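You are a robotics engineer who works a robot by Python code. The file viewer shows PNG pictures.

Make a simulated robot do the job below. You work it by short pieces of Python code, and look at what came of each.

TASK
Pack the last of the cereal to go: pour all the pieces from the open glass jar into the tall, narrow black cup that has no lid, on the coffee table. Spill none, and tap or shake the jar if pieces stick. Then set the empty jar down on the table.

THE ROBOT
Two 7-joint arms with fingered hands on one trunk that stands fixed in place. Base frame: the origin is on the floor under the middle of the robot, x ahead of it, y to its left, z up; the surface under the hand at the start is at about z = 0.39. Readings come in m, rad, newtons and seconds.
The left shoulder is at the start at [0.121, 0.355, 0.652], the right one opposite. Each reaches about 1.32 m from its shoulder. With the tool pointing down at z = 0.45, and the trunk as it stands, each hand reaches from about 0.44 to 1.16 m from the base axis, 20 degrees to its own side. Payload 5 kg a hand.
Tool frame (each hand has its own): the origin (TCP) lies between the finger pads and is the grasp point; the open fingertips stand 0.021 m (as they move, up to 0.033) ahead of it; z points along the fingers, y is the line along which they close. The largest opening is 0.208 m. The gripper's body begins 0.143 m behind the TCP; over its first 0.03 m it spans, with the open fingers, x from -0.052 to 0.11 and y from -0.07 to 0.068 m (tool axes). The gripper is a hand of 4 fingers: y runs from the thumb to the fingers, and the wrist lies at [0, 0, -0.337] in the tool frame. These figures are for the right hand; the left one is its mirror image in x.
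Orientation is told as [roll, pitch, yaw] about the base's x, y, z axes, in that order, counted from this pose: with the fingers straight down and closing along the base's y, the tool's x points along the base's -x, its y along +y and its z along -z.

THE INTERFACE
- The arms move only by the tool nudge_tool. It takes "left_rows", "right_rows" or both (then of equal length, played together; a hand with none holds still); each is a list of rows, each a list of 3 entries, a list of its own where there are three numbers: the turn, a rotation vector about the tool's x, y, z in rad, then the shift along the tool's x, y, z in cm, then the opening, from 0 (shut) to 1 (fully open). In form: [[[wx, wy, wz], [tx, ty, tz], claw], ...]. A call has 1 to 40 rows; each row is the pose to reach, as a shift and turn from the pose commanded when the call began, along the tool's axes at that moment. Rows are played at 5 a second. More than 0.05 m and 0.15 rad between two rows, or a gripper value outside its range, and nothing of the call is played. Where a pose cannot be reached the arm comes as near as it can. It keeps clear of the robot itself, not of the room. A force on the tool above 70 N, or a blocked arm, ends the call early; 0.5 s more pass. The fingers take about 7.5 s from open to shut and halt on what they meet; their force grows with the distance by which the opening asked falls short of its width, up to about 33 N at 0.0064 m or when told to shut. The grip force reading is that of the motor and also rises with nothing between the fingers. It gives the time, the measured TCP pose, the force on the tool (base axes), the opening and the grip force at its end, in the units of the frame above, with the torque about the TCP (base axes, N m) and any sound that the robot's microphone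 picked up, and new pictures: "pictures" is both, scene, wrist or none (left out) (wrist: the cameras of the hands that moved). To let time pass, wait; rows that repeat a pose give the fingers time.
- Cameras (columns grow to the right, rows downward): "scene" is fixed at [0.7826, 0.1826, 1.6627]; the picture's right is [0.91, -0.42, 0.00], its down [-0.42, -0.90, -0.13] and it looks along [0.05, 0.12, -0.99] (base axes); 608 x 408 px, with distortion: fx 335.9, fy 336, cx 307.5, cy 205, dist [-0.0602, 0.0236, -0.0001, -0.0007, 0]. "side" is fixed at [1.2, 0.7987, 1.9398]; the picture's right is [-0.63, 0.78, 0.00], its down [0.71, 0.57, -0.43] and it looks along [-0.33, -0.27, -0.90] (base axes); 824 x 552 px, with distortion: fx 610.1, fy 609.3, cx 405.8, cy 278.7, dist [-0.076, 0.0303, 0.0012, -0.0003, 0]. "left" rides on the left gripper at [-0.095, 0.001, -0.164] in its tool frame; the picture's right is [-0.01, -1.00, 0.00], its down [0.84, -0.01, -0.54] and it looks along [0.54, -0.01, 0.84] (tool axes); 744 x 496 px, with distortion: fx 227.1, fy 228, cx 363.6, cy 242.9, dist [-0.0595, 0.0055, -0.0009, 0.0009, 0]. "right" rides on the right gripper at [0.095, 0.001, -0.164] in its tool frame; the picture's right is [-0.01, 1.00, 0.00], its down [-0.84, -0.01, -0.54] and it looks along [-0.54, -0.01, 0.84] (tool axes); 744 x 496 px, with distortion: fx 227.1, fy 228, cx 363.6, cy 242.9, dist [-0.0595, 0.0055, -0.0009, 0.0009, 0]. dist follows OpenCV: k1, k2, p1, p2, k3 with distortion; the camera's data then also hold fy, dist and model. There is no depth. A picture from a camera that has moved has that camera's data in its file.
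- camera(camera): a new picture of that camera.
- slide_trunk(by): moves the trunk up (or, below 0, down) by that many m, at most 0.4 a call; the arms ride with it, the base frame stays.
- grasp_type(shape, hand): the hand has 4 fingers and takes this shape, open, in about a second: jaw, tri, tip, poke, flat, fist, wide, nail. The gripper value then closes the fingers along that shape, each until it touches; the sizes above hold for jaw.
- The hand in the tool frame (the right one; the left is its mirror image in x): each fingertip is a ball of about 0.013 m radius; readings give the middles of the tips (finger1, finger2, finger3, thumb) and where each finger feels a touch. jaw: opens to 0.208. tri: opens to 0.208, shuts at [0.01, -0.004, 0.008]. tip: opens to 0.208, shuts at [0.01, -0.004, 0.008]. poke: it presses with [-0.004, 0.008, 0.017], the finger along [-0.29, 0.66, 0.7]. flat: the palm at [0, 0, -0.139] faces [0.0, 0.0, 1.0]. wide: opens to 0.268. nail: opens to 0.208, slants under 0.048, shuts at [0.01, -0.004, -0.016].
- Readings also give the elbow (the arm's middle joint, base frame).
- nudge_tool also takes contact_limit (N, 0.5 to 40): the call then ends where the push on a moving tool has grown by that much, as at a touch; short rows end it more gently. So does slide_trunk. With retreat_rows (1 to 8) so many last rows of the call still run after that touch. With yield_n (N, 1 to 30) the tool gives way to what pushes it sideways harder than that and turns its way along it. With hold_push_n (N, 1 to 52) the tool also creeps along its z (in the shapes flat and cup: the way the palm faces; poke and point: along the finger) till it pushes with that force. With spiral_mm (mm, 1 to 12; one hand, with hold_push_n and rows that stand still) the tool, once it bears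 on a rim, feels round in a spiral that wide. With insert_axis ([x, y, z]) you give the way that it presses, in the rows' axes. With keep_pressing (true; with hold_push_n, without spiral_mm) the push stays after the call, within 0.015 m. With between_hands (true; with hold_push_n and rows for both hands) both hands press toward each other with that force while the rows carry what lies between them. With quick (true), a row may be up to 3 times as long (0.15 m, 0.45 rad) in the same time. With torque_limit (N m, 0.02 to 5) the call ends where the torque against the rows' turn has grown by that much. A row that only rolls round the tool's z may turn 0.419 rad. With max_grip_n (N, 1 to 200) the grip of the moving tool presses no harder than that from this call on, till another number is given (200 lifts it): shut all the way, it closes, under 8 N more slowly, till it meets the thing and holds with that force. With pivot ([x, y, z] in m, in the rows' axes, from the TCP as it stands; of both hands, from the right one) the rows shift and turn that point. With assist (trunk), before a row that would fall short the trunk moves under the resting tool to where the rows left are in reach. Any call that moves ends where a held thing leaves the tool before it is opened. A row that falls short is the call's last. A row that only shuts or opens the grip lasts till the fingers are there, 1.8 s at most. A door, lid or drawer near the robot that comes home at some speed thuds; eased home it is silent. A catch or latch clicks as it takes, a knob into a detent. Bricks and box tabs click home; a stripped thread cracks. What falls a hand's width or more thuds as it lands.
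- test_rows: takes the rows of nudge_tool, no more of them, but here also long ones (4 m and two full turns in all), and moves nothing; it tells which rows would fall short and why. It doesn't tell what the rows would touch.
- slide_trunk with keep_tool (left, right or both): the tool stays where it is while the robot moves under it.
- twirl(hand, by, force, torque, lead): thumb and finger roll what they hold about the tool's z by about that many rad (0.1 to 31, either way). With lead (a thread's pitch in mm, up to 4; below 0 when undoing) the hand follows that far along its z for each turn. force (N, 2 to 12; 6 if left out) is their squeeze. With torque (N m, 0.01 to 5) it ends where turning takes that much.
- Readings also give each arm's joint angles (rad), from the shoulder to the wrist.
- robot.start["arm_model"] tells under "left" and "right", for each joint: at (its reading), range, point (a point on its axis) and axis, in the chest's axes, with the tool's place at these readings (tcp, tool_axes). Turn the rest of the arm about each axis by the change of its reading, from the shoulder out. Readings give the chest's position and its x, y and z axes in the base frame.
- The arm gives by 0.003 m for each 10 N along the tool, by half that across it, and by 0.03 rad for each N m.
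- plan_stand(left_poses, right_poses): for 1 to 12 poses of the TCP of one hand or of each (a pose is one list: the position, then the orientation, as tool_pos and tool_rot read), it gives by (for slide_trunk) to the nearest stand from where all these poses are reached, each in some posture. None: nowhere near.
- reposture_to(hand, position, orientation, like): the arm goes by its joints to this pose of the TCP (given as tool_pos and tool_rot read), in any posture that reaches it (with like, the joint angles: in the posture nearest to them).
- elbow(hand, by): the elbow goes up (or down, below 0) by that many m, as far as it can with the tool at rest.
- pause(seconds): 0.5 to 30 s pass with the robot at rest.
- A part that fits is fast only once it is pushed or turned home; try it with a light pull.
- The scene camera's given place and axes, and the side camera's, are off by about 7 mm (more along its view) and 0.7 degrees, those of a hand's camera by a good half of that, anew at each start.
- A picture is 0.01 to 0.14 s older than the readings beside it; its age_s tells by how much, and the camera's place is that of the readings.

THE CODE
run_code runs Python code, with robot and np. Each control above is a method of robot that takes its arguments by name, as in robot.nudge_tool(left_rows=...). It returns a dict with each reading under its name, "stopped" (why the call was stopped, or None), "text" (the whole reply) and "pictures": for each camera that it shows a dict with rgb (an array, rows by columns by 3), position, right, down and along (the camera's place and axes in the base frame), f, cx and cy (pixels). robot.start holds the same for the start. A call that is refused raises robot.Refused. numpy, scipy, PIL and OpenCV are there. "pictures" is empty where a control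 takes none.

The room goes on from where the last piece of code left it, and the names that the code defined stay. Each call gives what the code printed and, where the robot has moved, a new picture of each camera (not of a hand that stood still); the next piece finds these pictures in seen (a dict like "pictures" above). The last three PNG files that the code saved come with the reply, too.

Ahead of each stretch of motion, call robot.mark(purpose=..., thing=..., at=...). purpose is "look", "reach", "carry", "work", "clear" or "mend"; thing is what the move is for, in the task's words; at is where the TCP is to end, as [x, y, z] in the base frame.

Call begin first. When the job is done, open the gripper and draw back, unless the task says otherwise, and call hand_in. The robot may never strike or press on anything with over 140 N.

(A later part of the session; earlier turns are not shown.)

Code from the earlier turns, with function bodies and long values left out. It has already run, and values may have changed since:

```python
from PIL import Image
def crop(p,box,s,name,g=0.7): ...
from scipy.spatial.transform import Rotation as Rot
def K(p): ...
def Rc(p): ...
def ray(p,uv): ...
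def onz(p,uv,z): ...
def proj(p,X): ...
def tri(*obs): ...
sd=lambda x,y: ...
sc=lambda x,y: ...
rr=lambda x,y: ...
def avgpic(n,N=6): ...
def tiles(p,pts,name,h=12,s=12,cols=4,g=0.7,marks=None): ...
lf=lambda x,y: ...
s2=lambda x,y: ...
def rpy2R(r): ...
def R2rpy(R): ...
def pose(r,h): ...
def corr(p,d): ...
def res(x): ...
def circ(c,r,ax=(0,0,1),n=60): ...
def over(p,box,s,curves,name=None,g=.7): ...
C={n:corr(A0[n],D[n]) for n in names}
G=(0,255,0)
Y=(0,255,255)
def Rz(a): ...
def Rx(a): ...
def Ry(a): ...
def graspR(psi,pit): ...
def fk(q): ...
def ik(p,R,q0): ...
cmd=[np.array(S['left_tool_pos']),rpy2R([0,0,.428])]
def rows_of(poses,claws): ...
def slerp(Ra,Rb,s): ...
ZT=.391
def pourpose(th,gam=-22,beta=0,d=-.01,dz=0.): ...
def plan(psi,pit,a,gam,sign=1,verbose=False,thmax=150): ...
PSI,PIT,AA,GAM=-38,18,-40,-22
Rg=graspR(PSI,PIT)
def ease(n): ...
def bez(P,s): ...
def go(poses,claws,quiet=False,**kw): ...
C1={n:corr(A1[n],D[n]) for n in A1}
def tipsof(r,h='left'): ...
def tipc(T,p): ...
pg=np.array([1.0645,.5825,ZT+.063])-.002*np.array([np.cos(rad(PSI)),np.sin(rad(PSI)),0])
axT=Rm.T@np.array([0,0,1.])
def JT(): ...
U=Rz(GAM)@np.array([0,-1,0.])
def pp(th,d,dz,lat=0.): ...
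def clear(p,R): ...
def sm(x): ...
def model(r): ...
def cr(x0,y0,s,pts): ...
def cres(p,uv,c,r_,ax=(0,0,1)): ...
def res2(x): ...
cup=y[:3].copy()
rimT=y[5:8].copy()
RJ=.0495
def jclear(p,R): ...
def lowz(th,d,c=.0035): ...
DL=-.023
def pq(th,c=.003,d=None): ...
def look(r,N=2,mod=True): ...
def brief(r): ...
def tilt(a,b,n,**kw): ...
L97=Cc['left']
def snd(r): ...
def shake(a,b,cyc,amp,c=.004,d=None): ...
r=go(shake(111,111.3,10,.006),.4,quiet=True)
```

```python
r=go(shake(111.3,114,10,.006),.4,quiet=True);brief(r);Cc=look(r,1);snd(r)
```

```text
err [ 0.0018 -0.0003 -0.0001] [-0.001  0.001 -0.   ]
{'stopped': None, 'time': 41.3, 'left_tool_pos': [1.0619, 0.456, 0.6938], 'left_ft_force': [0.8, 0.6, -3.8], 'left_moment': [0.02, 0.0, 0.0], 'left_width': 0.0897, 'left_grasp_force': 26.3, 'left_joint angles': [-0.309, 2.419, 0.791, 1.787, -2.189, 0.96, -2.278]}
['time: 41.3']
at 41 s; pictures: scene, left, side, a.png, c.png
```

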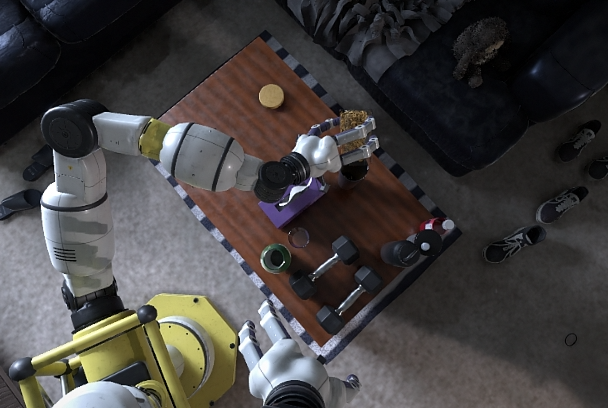

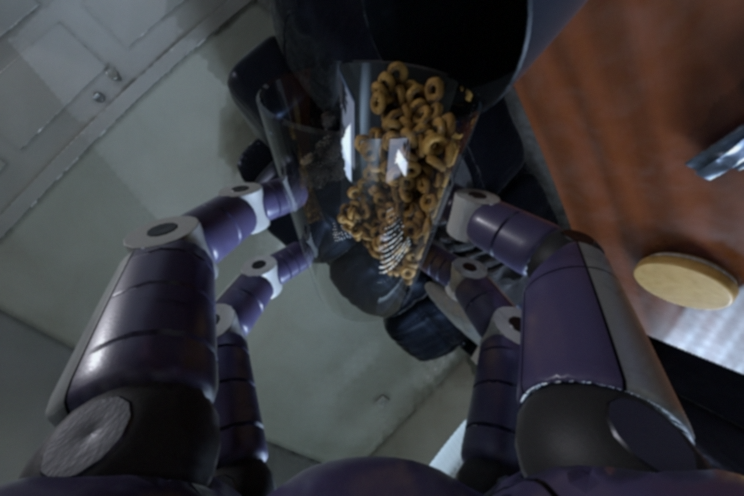

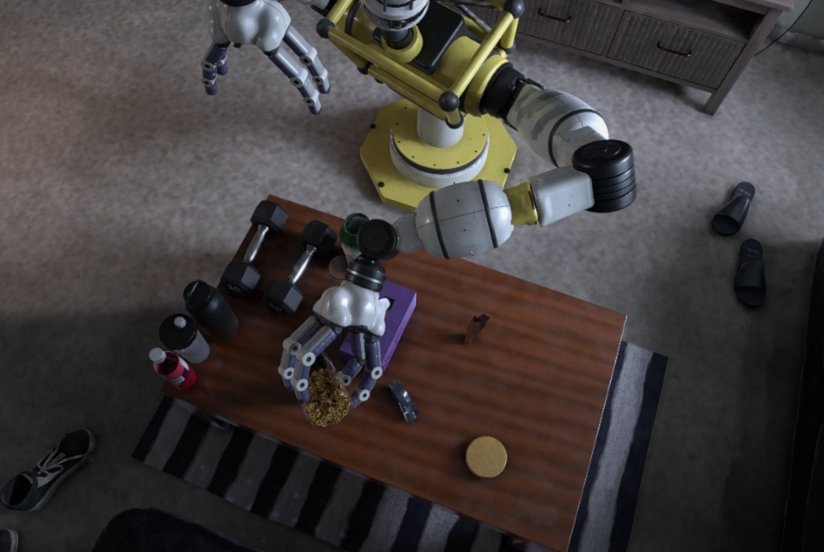

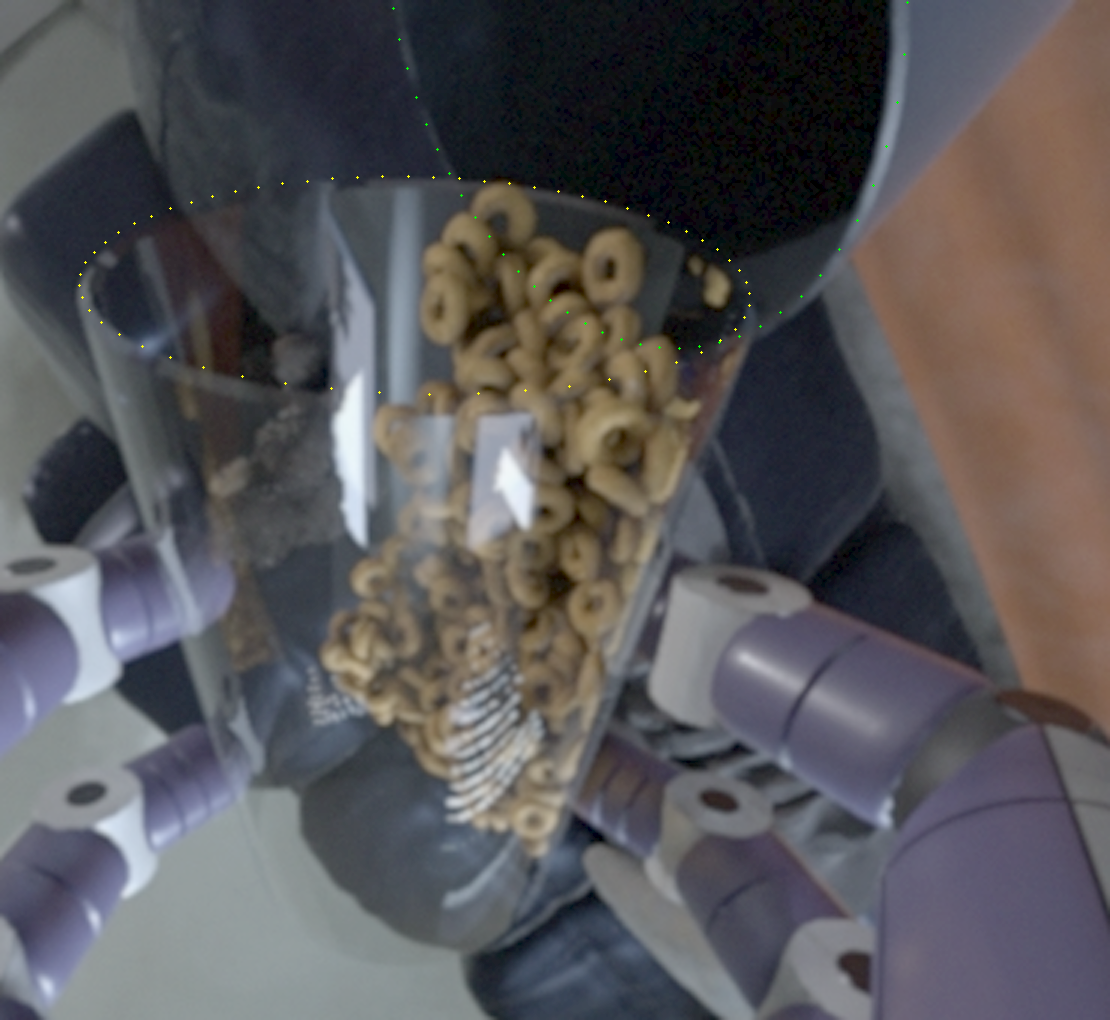

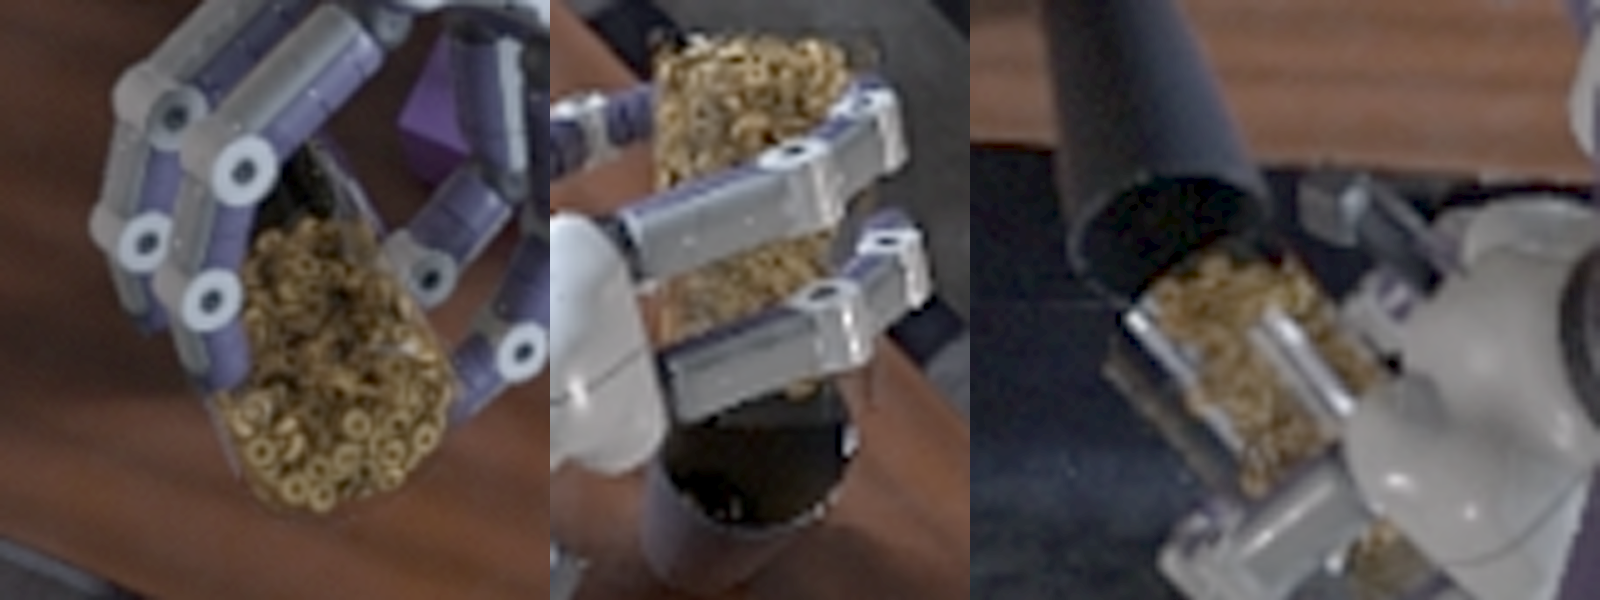

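```python
def pq(th,c=.003,d=None):
    d=DL if d is None else d;return pp(th,d,lowz(th,d,c),-.001)
r=go(shake(114,117.5,12,.006),.4,quiet=True);brief(r);Cc=look(r,1);snd(r)
```

```text
err [ 0.0016  0.0016 -0.0005] [ 0.001 -0.003  0.   ]
{'stopped': None, 'time': 46.9, 'left_tool_pos': [1.0588, 0.4532, 0.6961], 'left_ft_force': [-0.3, -0.2, -3.3], 'left_moment': [-0.01, 0.01, 0.0], 'left_width': 0.0897, 'left_grasp_force': 25.3, 'left_joint angles': [-0.347, 2.405, 0.84, 1.812, -2.269, 1.025, -2.285]}
['time: 46.9']
at 47 s; pictures: scene, left, side, a.png, c.png
```

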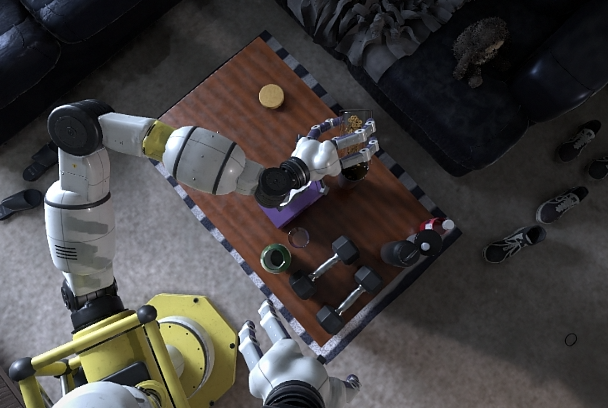

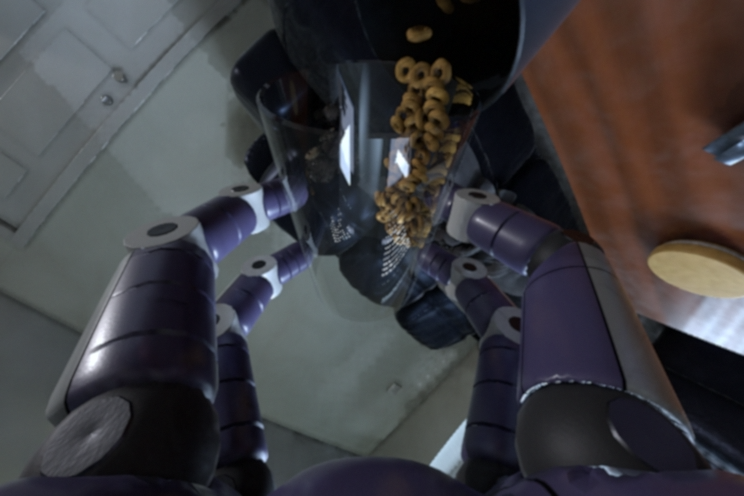

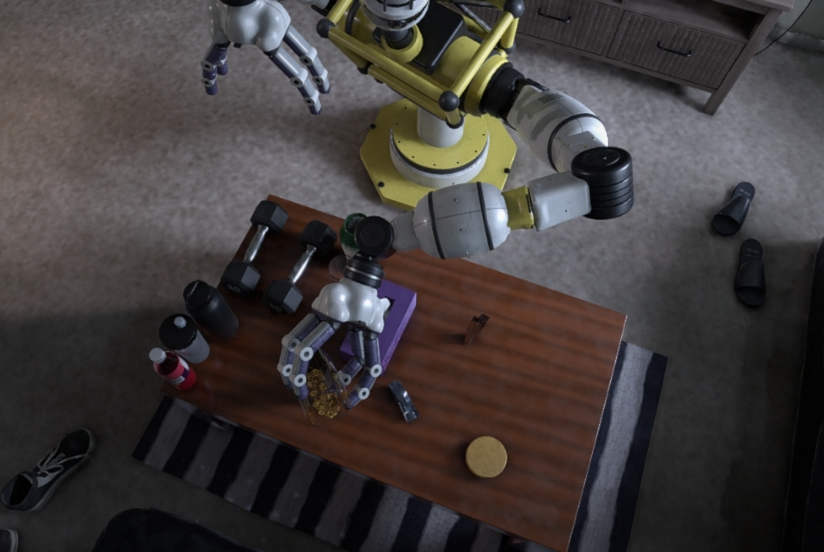

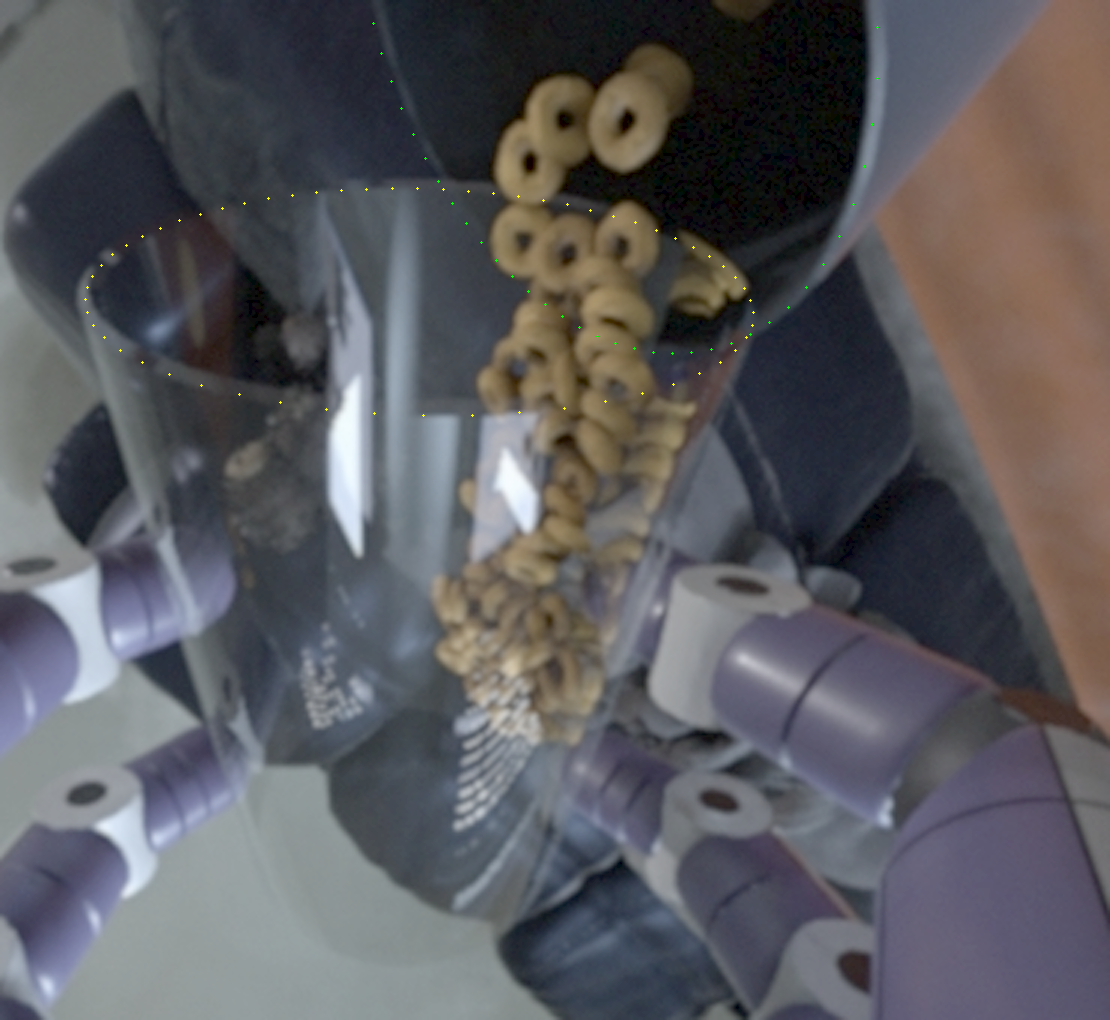

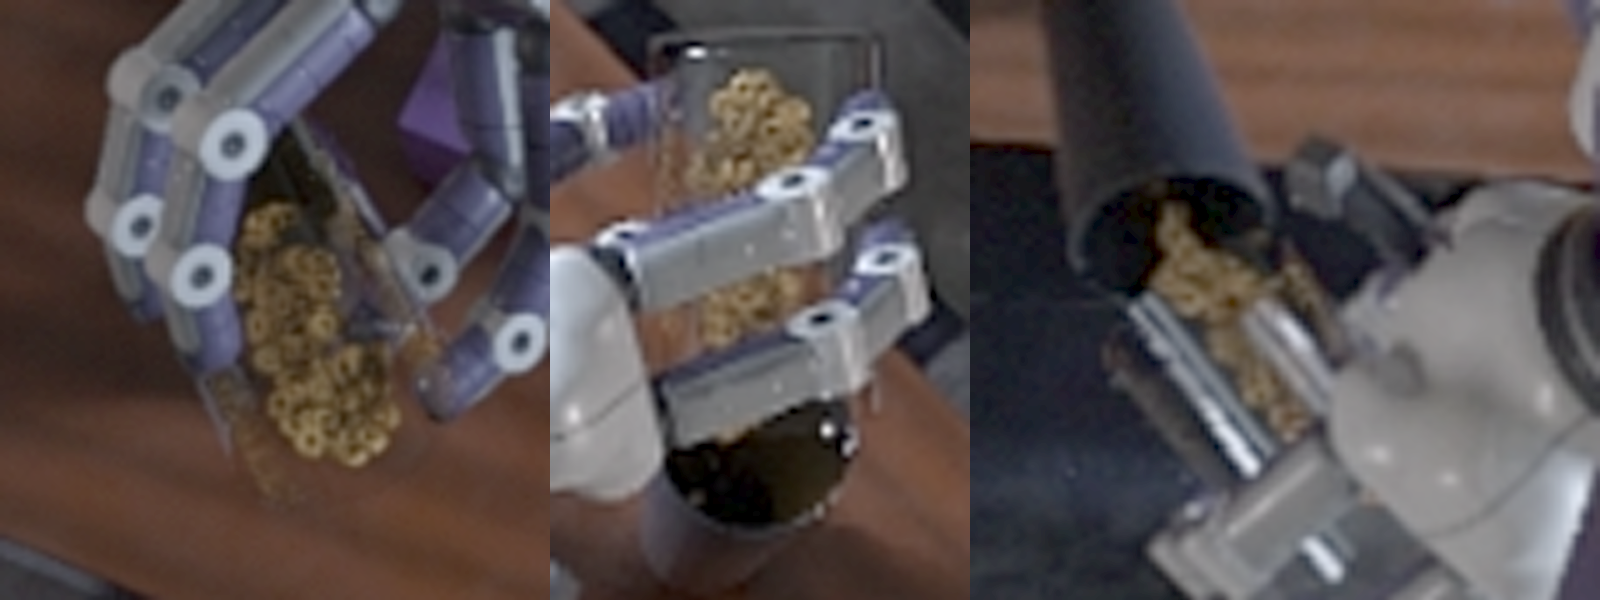

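```python
n=18
r=go([pq(117.5+10.5*sm((i/n)**1.4),.004) for i in range(1,n+1)],.4,quiet=True);brief(r);Cc=look(r,1);snd(r)
```

```text
err [ 0.0002  0.0001 -0.0006] [-0.004  0.005  0.003]
{'stopped': None, 'time': 54.0, 'left_tool_pos': [1.0507, 0.4352, 0.7013], 'left_ft_force': [-0.2, 0.5, -3.8], 'left_moment': [0.01, -0.01, 0.02], 'left_width': 0.0897, 'left_grasp_force': 26.1, 'left_joint angles': [-0.398, 2.428, 0.878, 1.869, -2.429, 1.161, -2.288]}
['time: 54.0']
at 54 s; pictures: scene, left, side, a.png, c.png
```

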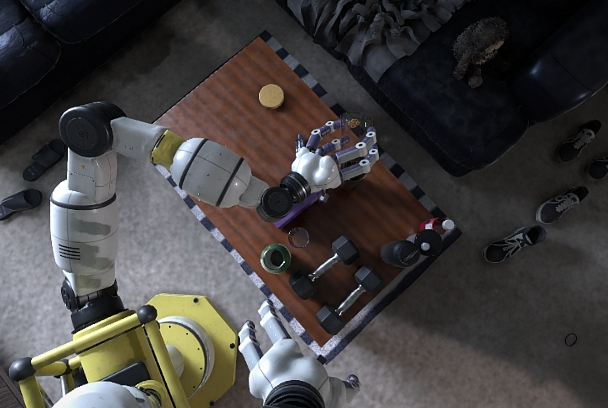

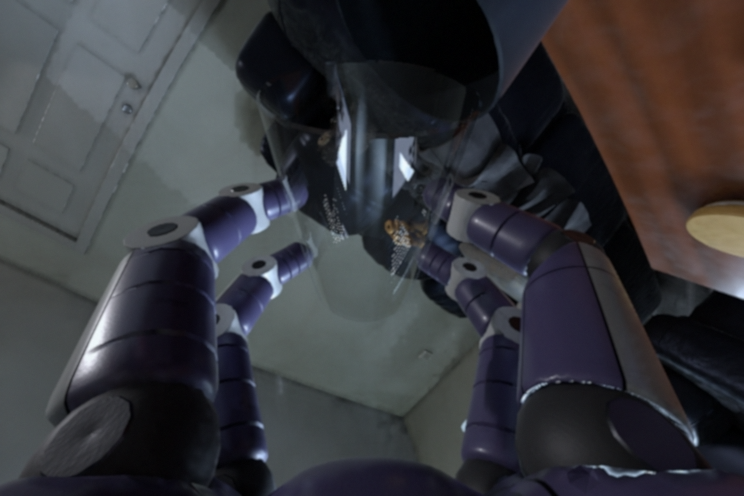

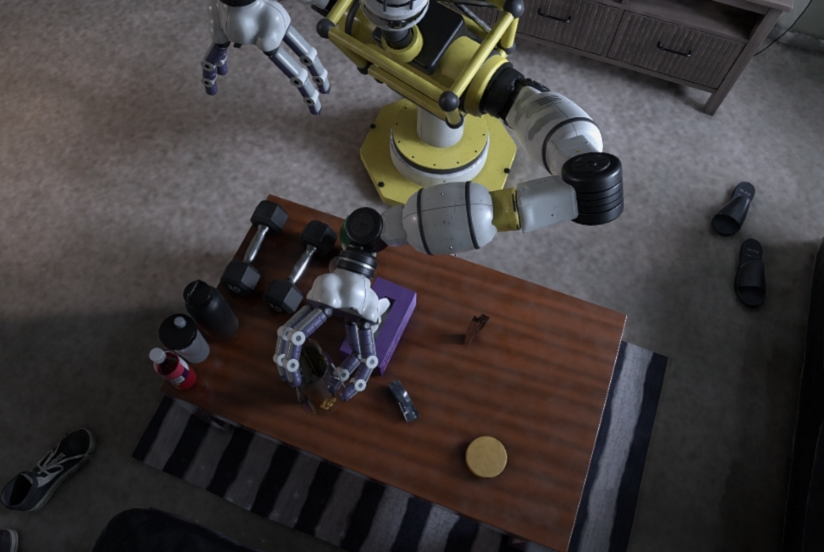

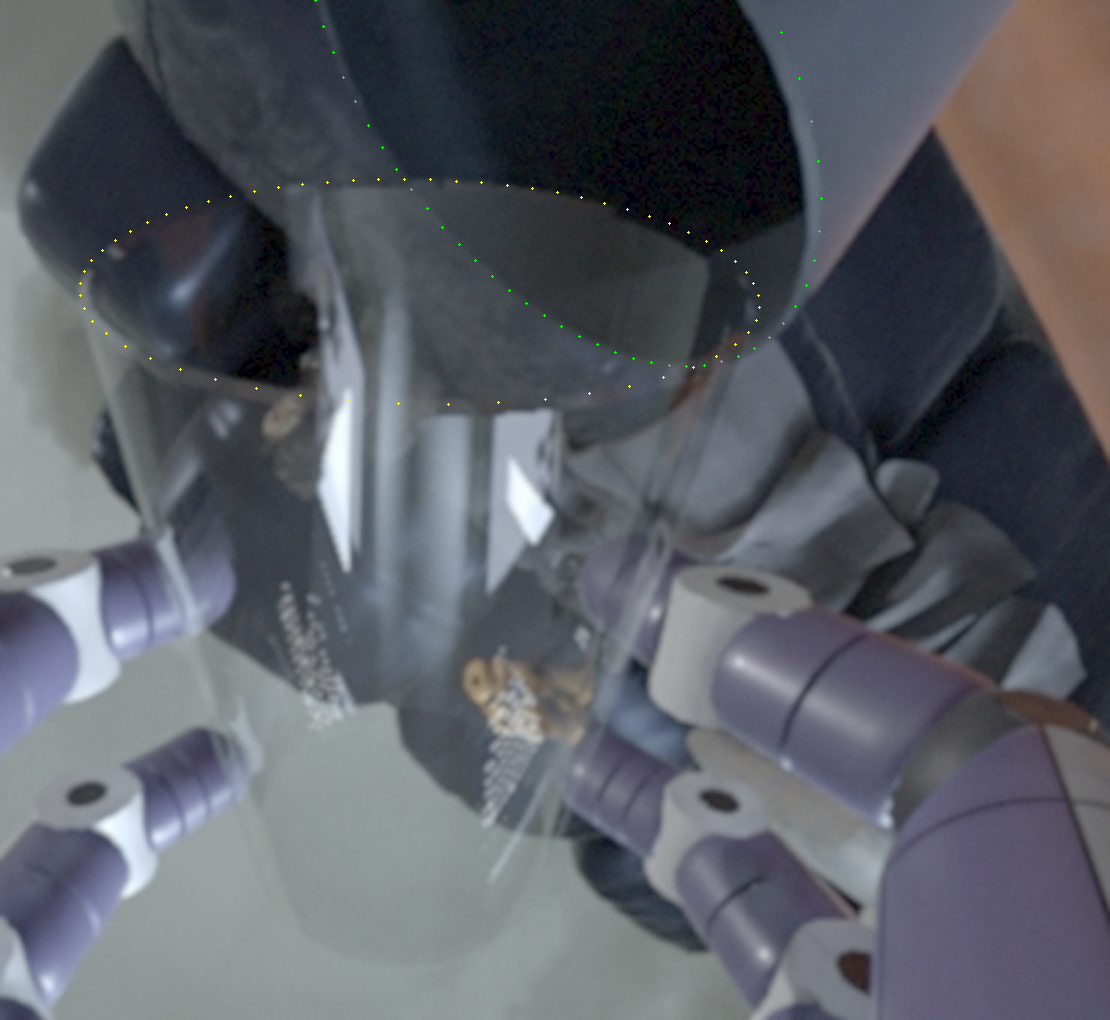

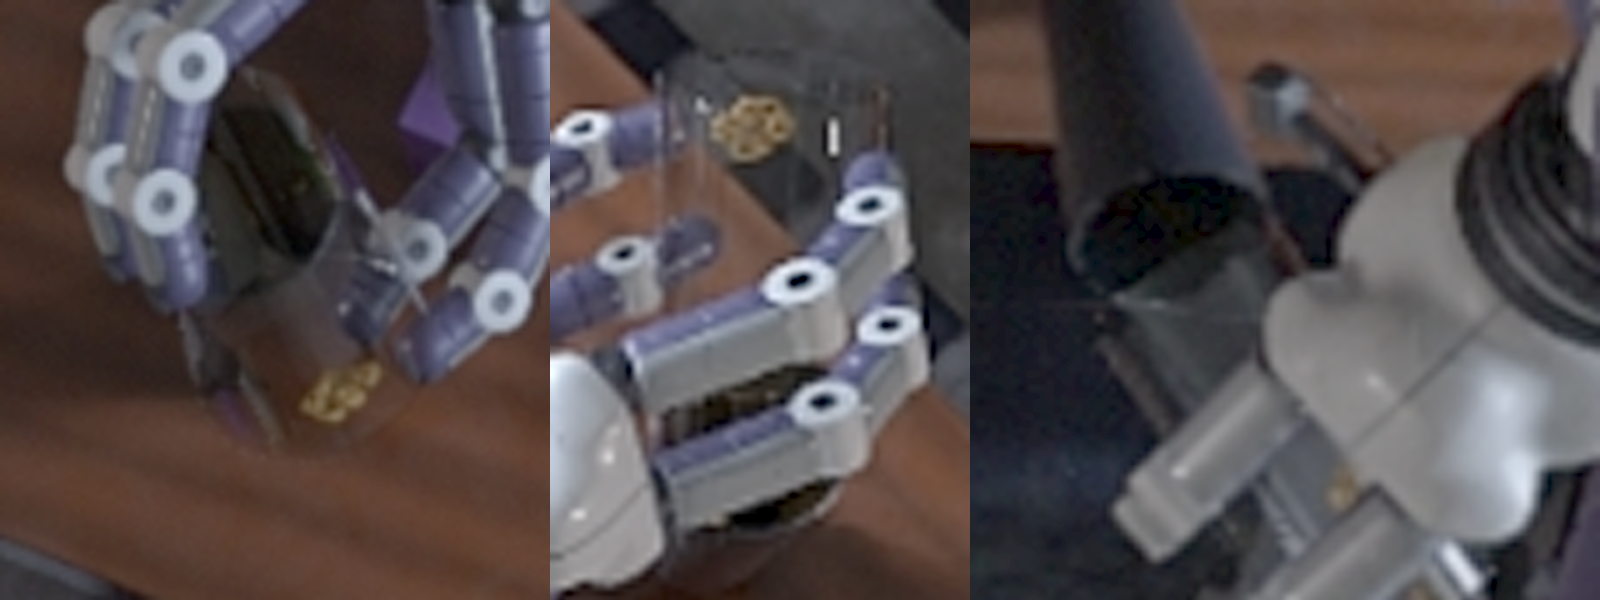

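```python
def shake2(a,b,cyc,stroke,c=.004,d=-.021):
    n=2*cyc;out=[]
    for i in range(n):
        p,R=pq(a+(b-a)*(i+1)/n,c,d);out.append((p-(stroke if i%2==0 else 0)*(R@axT),R))
    return out
ps=[pq(128+7*s,.004) for s in ease(6)]+shake2(135,140,4,.016)
print([round(jclear(*x),4) for x in ps],clear(*ps[-1]))
t=robot.test_rows(left_rows=rows_of(ps,.4))['text'];print(t)
if 'every row' in t:
    robot.mark(purpose='work',thing='shake the stuck pieces from the jar into the black cup',at=ps[-1][0].tolist())
    r=go(ps,.4,quiet=True);brief(r);Cc=look(r,1);snd(r)
```

```text
[np.float64(0.004), np.float64(0.0036), np.float64(0.0032), np.float64(0.0032), np.float64(0.0032), np.float64(0.0032), np.float64(0.0073), np.float64(0.0032), np.float64(0.0078), np.float64(0.0033), np.float64(0.0082), np.float64(0.0033), np.float64(0.0087), np.float64(0.0033)] (np.float64(0.003), np.float64(0.0343))
every row is in reach
left fingertips at the last pose, as now bent (base frame): [[1.072, 0.357, 0.711], [1.07, 0.385, 0.762], [1.025, 0.478, 0.704], [1.029, 0.445, 0.655]]
err [0.0001 0.002  0.0007] [-0.002  0.    -0.004]
{'stopped': None, 'time': 57.9, 'left_tool_pos': [1.0415, 0.4147, 0.7102], 'left_ft_force': [0.3, -0.8, -3.9], 'left_moment': [0.03, -0.03, -0.01], 'left_width': 0.0897, 'left_grasp_force': 26.1, 'left_joint angles': [-0.447, 2.464, 0.888, 1.927, -2.609, 1.307, -2.313]}
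['time: 57.9']
at 58 s; pictures: scene, left, side, a.png, c.png
```

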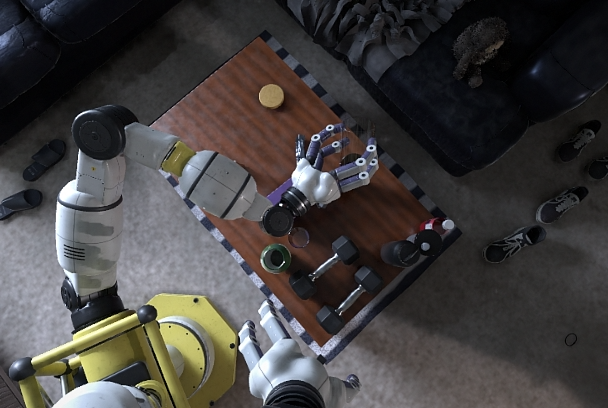

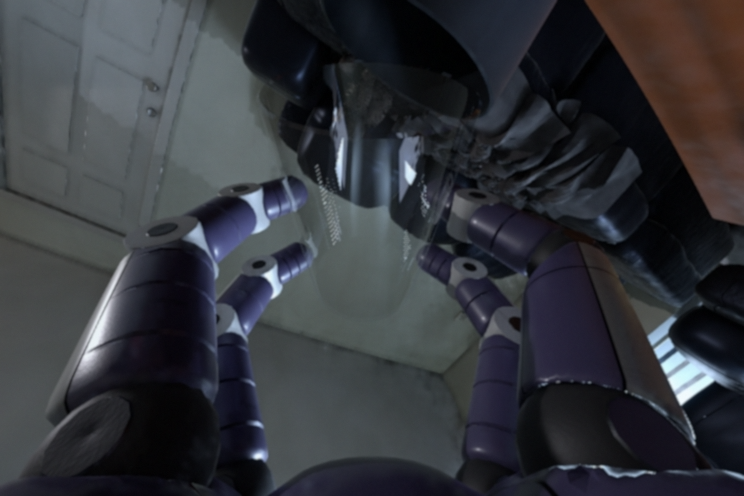

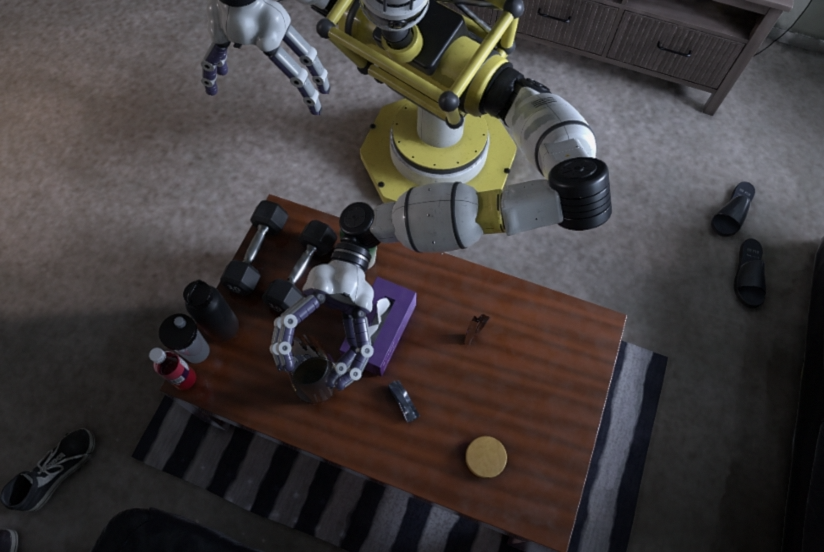

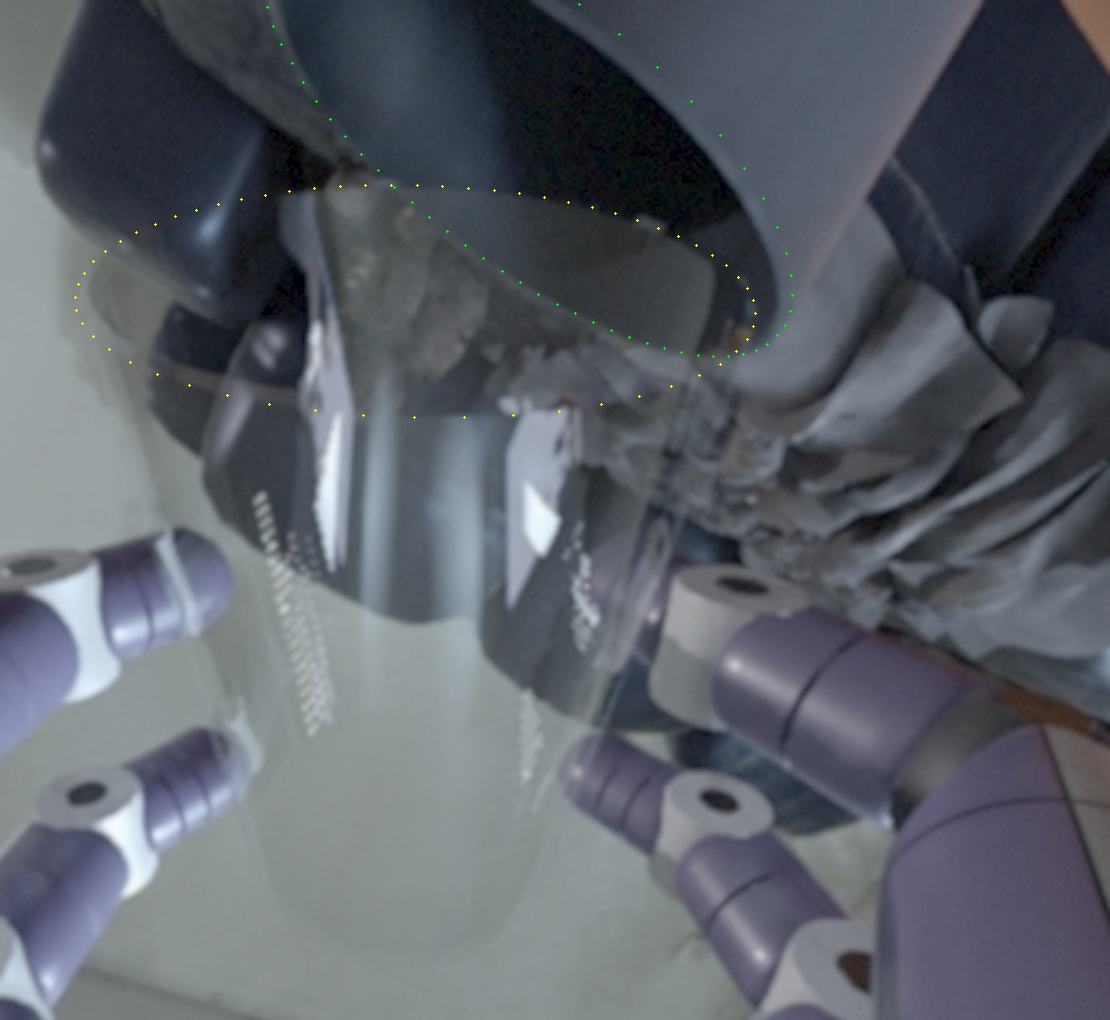

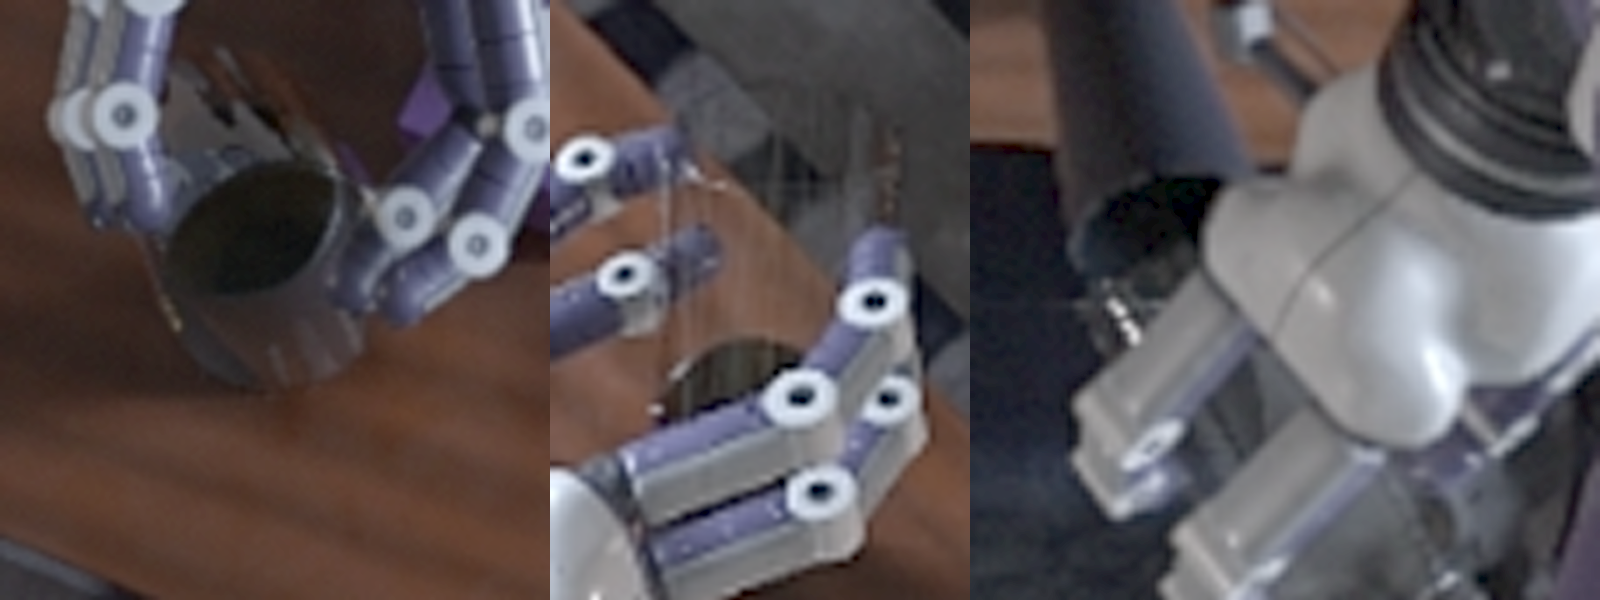

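```python
Lx=avgpic('left',4);crop(Lx,(420,60,520,160),8,'a.png',g=.5)
bar=[]
for z,col in((ZT,Y),(ZT+.015,G),(ZT+.03,(255,0,0))):
    Q=[onz(C['side'],sd(*q),z) for q in[(772,395),(830,362),(957,575),(888,615)]]
    bar.append((np.vstack([np.linspace(Q[i],Q[(i+1)%4],15) for i in range(4)]),col))
Image.fromarray(np.hstack([over(C1['left'],(395,245,525,335),6,bar),over(L97,(614,140,744,230+20),6,bar)[-540:]])).save('b.png')
pd=pg+np.array([-.017,.006,0])
p0,Ra=cmd;n=32;ps=[]
J,dn=JT();lipT=rimT+RJ*dn
for t in np.arange(1,n+1)/n:
    sr=sm((t-.04)/.76);th=140*(1-sr);gam=GAM+(PSI-AA-GAM)*sm((sr-.45)/.55)
    R=Rz(gam)@Rx(th)@J.T
    p=bez([p0,p0+[0,0,.075]-U*.06,pd+[0,0,.26],pd+[0,0,.14],pd+[0,0,.008]],sm(t))
    ps.append((p,R))
for p,R in ps[:4]+ps[4::2]+ps[-1:]: print(p,round(np.degrees(np.arccos(min(1,(R@axT)[2])))),(p+R@lipT-cup).round(3),clear(p,R))
print(Rot.from_matrix(ps[-1][1]@Rg.T).as_rotvec(),max(Rot.from_matrix(a[1]@b[1].T).magnitude() for a,b in zip(ps,ps[1:])))
print(robot.test_rows(left_rows=rows_of(ps,.4))['text'])
```

```text
[1.0417 0.4133 0.7104] 140 [ 0.007  0.02  -0.011] (np.float64(0.0034), np.float64(0.0353))
[1.0424 0.4152 0.7128] 140 [ 0.008  0.022 -0.008] (np.float64(0.005), np.float64(0.0379))
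[1.0435 0.4184 0.7164] 138 [ 0.008  0.022 -0.004] (np.float64(0.0082), np.float64(0.0412))
[1.0449 0.4229 0.7208] 135 [0.007 0.022 0.002] (np.float64(0.0128), np.float64(0.0452))
[1.0464 0.4287 0.7256] 131 [0.006 0.021 0.01 ] (np.float64(0.0187), np.float64(0.0497))
[1.0492 0.4446 0.7339] 120 [0.002 0.019 0.027] (np.float64(0.0339), np.float64(0.0596))
[1.0513 0.4653 0.7376] 107 [-0.004  0.02   0.048] (np.float64(0.0518), np.float64(0.0694))
[1.0522 0.4894 0.7338] 91 [-0.01   0.028  0.07 ] (np.float64(0.0698), np.float64(0.076))
[1.052  0.5145 0.7211] 74 [-0.014  0.043  0.088] (np.float64(0.0825), np.float64(0.0818))
[1.0509 0.5379 0.6994] 57 [-0.008  0.062  0.1  ] (np.float64(0.0904), np.float64(0.0847))
[1.0494 0.5575 0.6701] 40 [0.005 0.086 0.102] (np.float64(0.0955), np.float64(0.0849))
[1.048  0.5721 0.6352] 25 [0.017 0.114 0.092] (np.float64(0.1007), np.float64(0.0865))
[1.047  0.5815 0.5975] 13 [0.022 0.139 0.071] (np.float64(0.1075), np.float64(0.0925))
[1.0463 0.5867 0.56  ] 4 [0.023 0.158 0.044] (np.float64(0.1155), np.float64(0.1011))
[1.046  0.5889 0.5254] 0 [0.023 0.168 0.013] (np.float64(0.1218), np.float64(0.1075))
[1.0459 0.5896 0.4963] 0 [ 0.023  0.169 -0.015] (np.float64(0.1236), np.float64(0.1092))
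[1.0459 0.5897 0.475 ] 0 [ 0.023  0.169 -0.037] (np.float64(0.1253), np.float64(0.1126))
[1.0459 0.5897 0.4635] 0 [ 0.023  0.169 -0.048] (np.float64(0.1257), np.float64(0.1151))
[1.0459 0.5897 0.462 ] 0 [ 0.023  0.169 -0.05 ] (np.float64(0.1258), np.float64(0.1155))
[ 0.0035  0.0019 -0.005 ] 0.15779972715122081
every row is in reach
left fingertips at the last pose, as now bent (base frame): [[1.094, 0.624, 0.487], [1.081, 0.637, 0.432], [1.008, 0.544, 0.432], [1.025, 0.535, 0.488]]
at 58 s; pictures: scene, side, a.png, b.png
```

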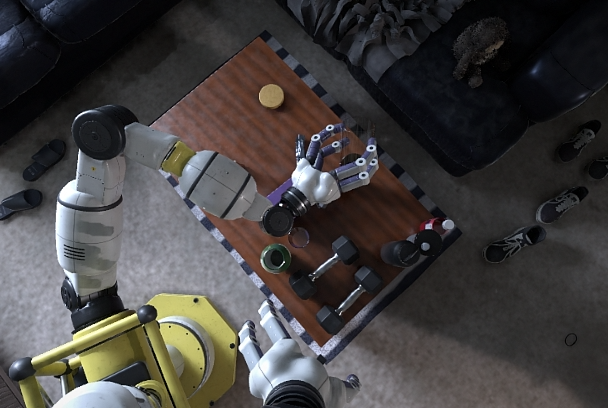

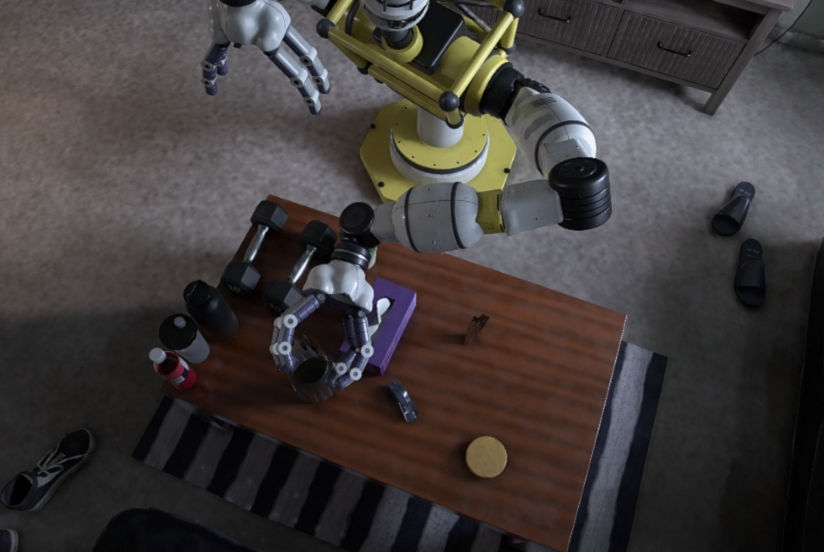

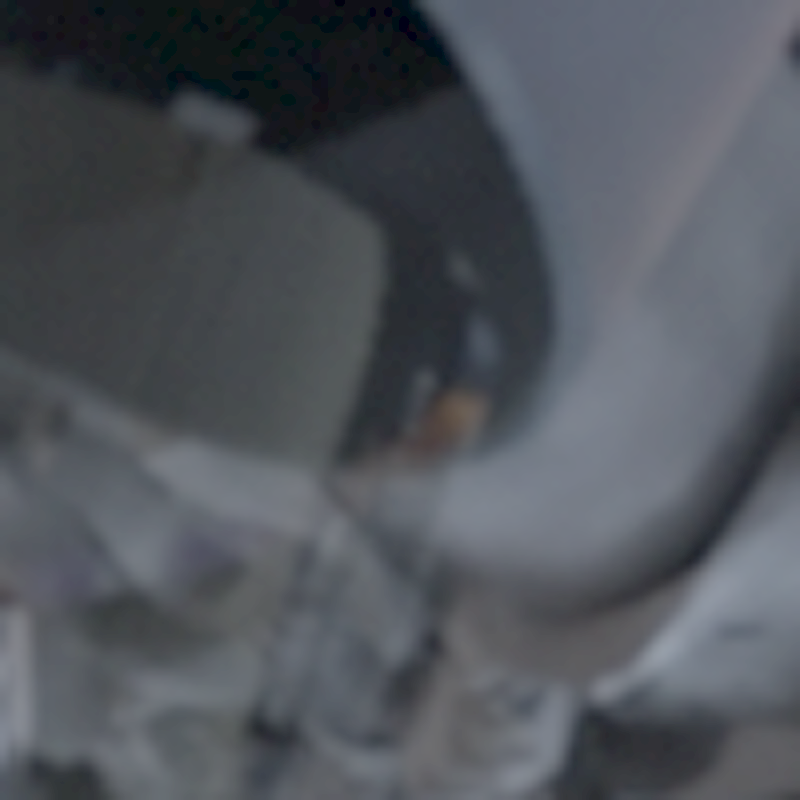

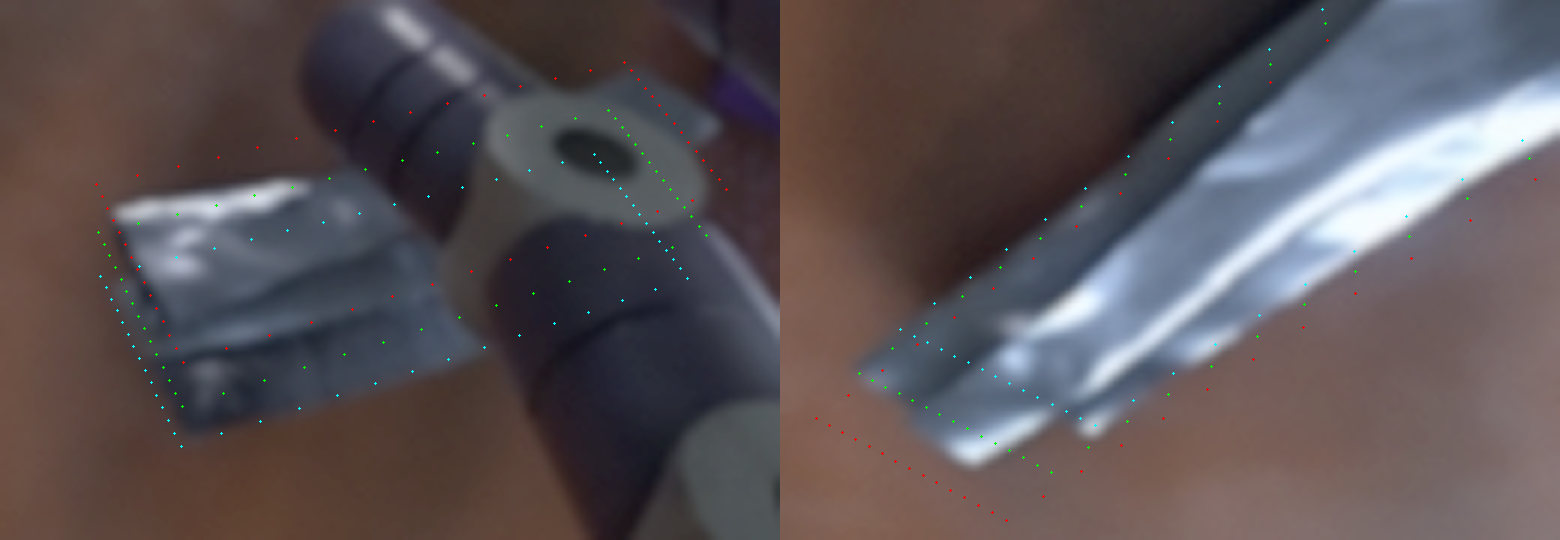

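```python
pd=pg+np.array([-.006,.005,0])
p0,Ra=cmd;n=35;ps=[]
for t in np.arange(1,n+1)/n:
    sr=sm((t-.04)/.78);th=140*(1-sr);gam=GAM+(PSI-AA-GAM)*sm((sr-.45)/.55)
    ps.append((bez([p0,p0+[0,0,.065]-U*.06,pd+[0,0,.24],pd+[0,0,.12],pd+[0,0,.007]],sm(t)),Rz(gam)@Rx(th)@J.T))
cl_=np.array([clear(*x) for x in ps]);print(cl_[:6,0],cl_.min(0))
t=robot.test_rows(left_rows=rows_of(ps+[(pd,ps[-1][1])],.4))['text'];print(t)
if 'every row' in t and cl_.min()>.002:
    robot.mark(purpose='carry',thing='empty glass jar',at=pd.tolist())
    r=go(ps,.4,quiet=True);brief(r);snd(r)
    if not r['stopped']:
        Rd=ps[-1][1]
        r=go([(pd+[0,0,z],Rd) for z in(.005,.003,.0015,0,-.0015,-.003)],.4,contact_limit=3.5)
```

```text
[0.0033 0.0044 0.0066 0.0098 0.014  0.019 ] [0.0033 0.035 ]
every row is in reach
left fingertips at the last pose, as now bent (base frame): [[1.105, 0.623, 0.479], [1.092, 0.636, 0.424], [1.019, 0.543, 0.424], [1.036, 0.534, 0.48]]
err [ 0.0014  0.0013 -0.0005] [0.004 0.005 0.003]
{'stopped': None, 'time': 65.9, 'left_tool_pos': [1.0583, 0.59, 0.4605], 'left_ft_force': [-0.1, -0.2, -3.8], 'left_moment': [0.06, -0.01, 0.05], 'left_width': 0.0896, 'left_grasp_force': 25.3, 'left_joint angles': [-1.112, 1.948, 1.335, 1.344, -0.258, 0.52, -2.96]}
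['time: 65.9']
time: 67.7
left_tool_pos: [1.0572, 0.5892, 0.4537]
left_tool_rot: [0.007, -1.249, -0.673]
left_ft_force: [-0.5, 0.3, -2.4]
left_moment: [0.04, 0.03, 0.04]
left_width: 0.0896
left_grasp_force: 25.8
left_shape: jaw
left_fingertips: [[-0.029, 0.0552, 0.0081], [0.0283, 0.0577, 0.008], [0.029, -0.0598, 0.0076], [-0.0304, -0.0566, 0.0084]]
left_touch: [[-0.0287, 0.0469, 0.006], [0.0289, 0.0487, 0.01], [0.0293, -0.0497, 0.0102], [-0.0285, -0.0482, 0.0061]]
left_joint angles: [-1.122, 1.948, 1.339, 1.344, -0.25, 0.518, -2.972]
left_elbow: [0.3461, 0.8158, 0.6475]
right_tool_pos: [0.6748, -0.0005, 0.962]
right_tool_rot: [0.004, -0.009, 0.428]
right_ft_force: [-0.9, 0.4, 0.1]
right_moment: [-0.01, 0.02, 0.01]
right_width: 0.2081
right_grasp_force: 0.1
right_shape: jaw
right_fingertips: [[0.0291, 0.1157, 0.0095], [-0.0288, 0.1164, 0.009], [-0.0286, -0.1155, 0.0086], [0.0287, -0.1172, 0.0082]]
right_joint angles: [2.96, 0.012, -1.817, 0.876, -0.656, 2.007, 2.098]
right_elbow: [0.4181, -0.3271, 1.0651]
left joints allow a turn about the tool's z of: [0.0, -6.283]
trunk travel left (down, up): [-0.039, 0.582]
chest position: [0.1036, -0.0, 0.6606]
chest axes: [[0.9136, 0.0, -0.4066], [0.0, 1.0, -0.0001], [0.4066, 0.0001, 0.9136]]
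stopped in row 6 (left hand): the force on the tool changed by as much as was asked; the commanded pose now lies on the row's line, as far along as the tool got
err [0.0003 0.0005 0.0027] [0.003 0.003 0.002]
at 68 s; pictures: scene, left, side
```

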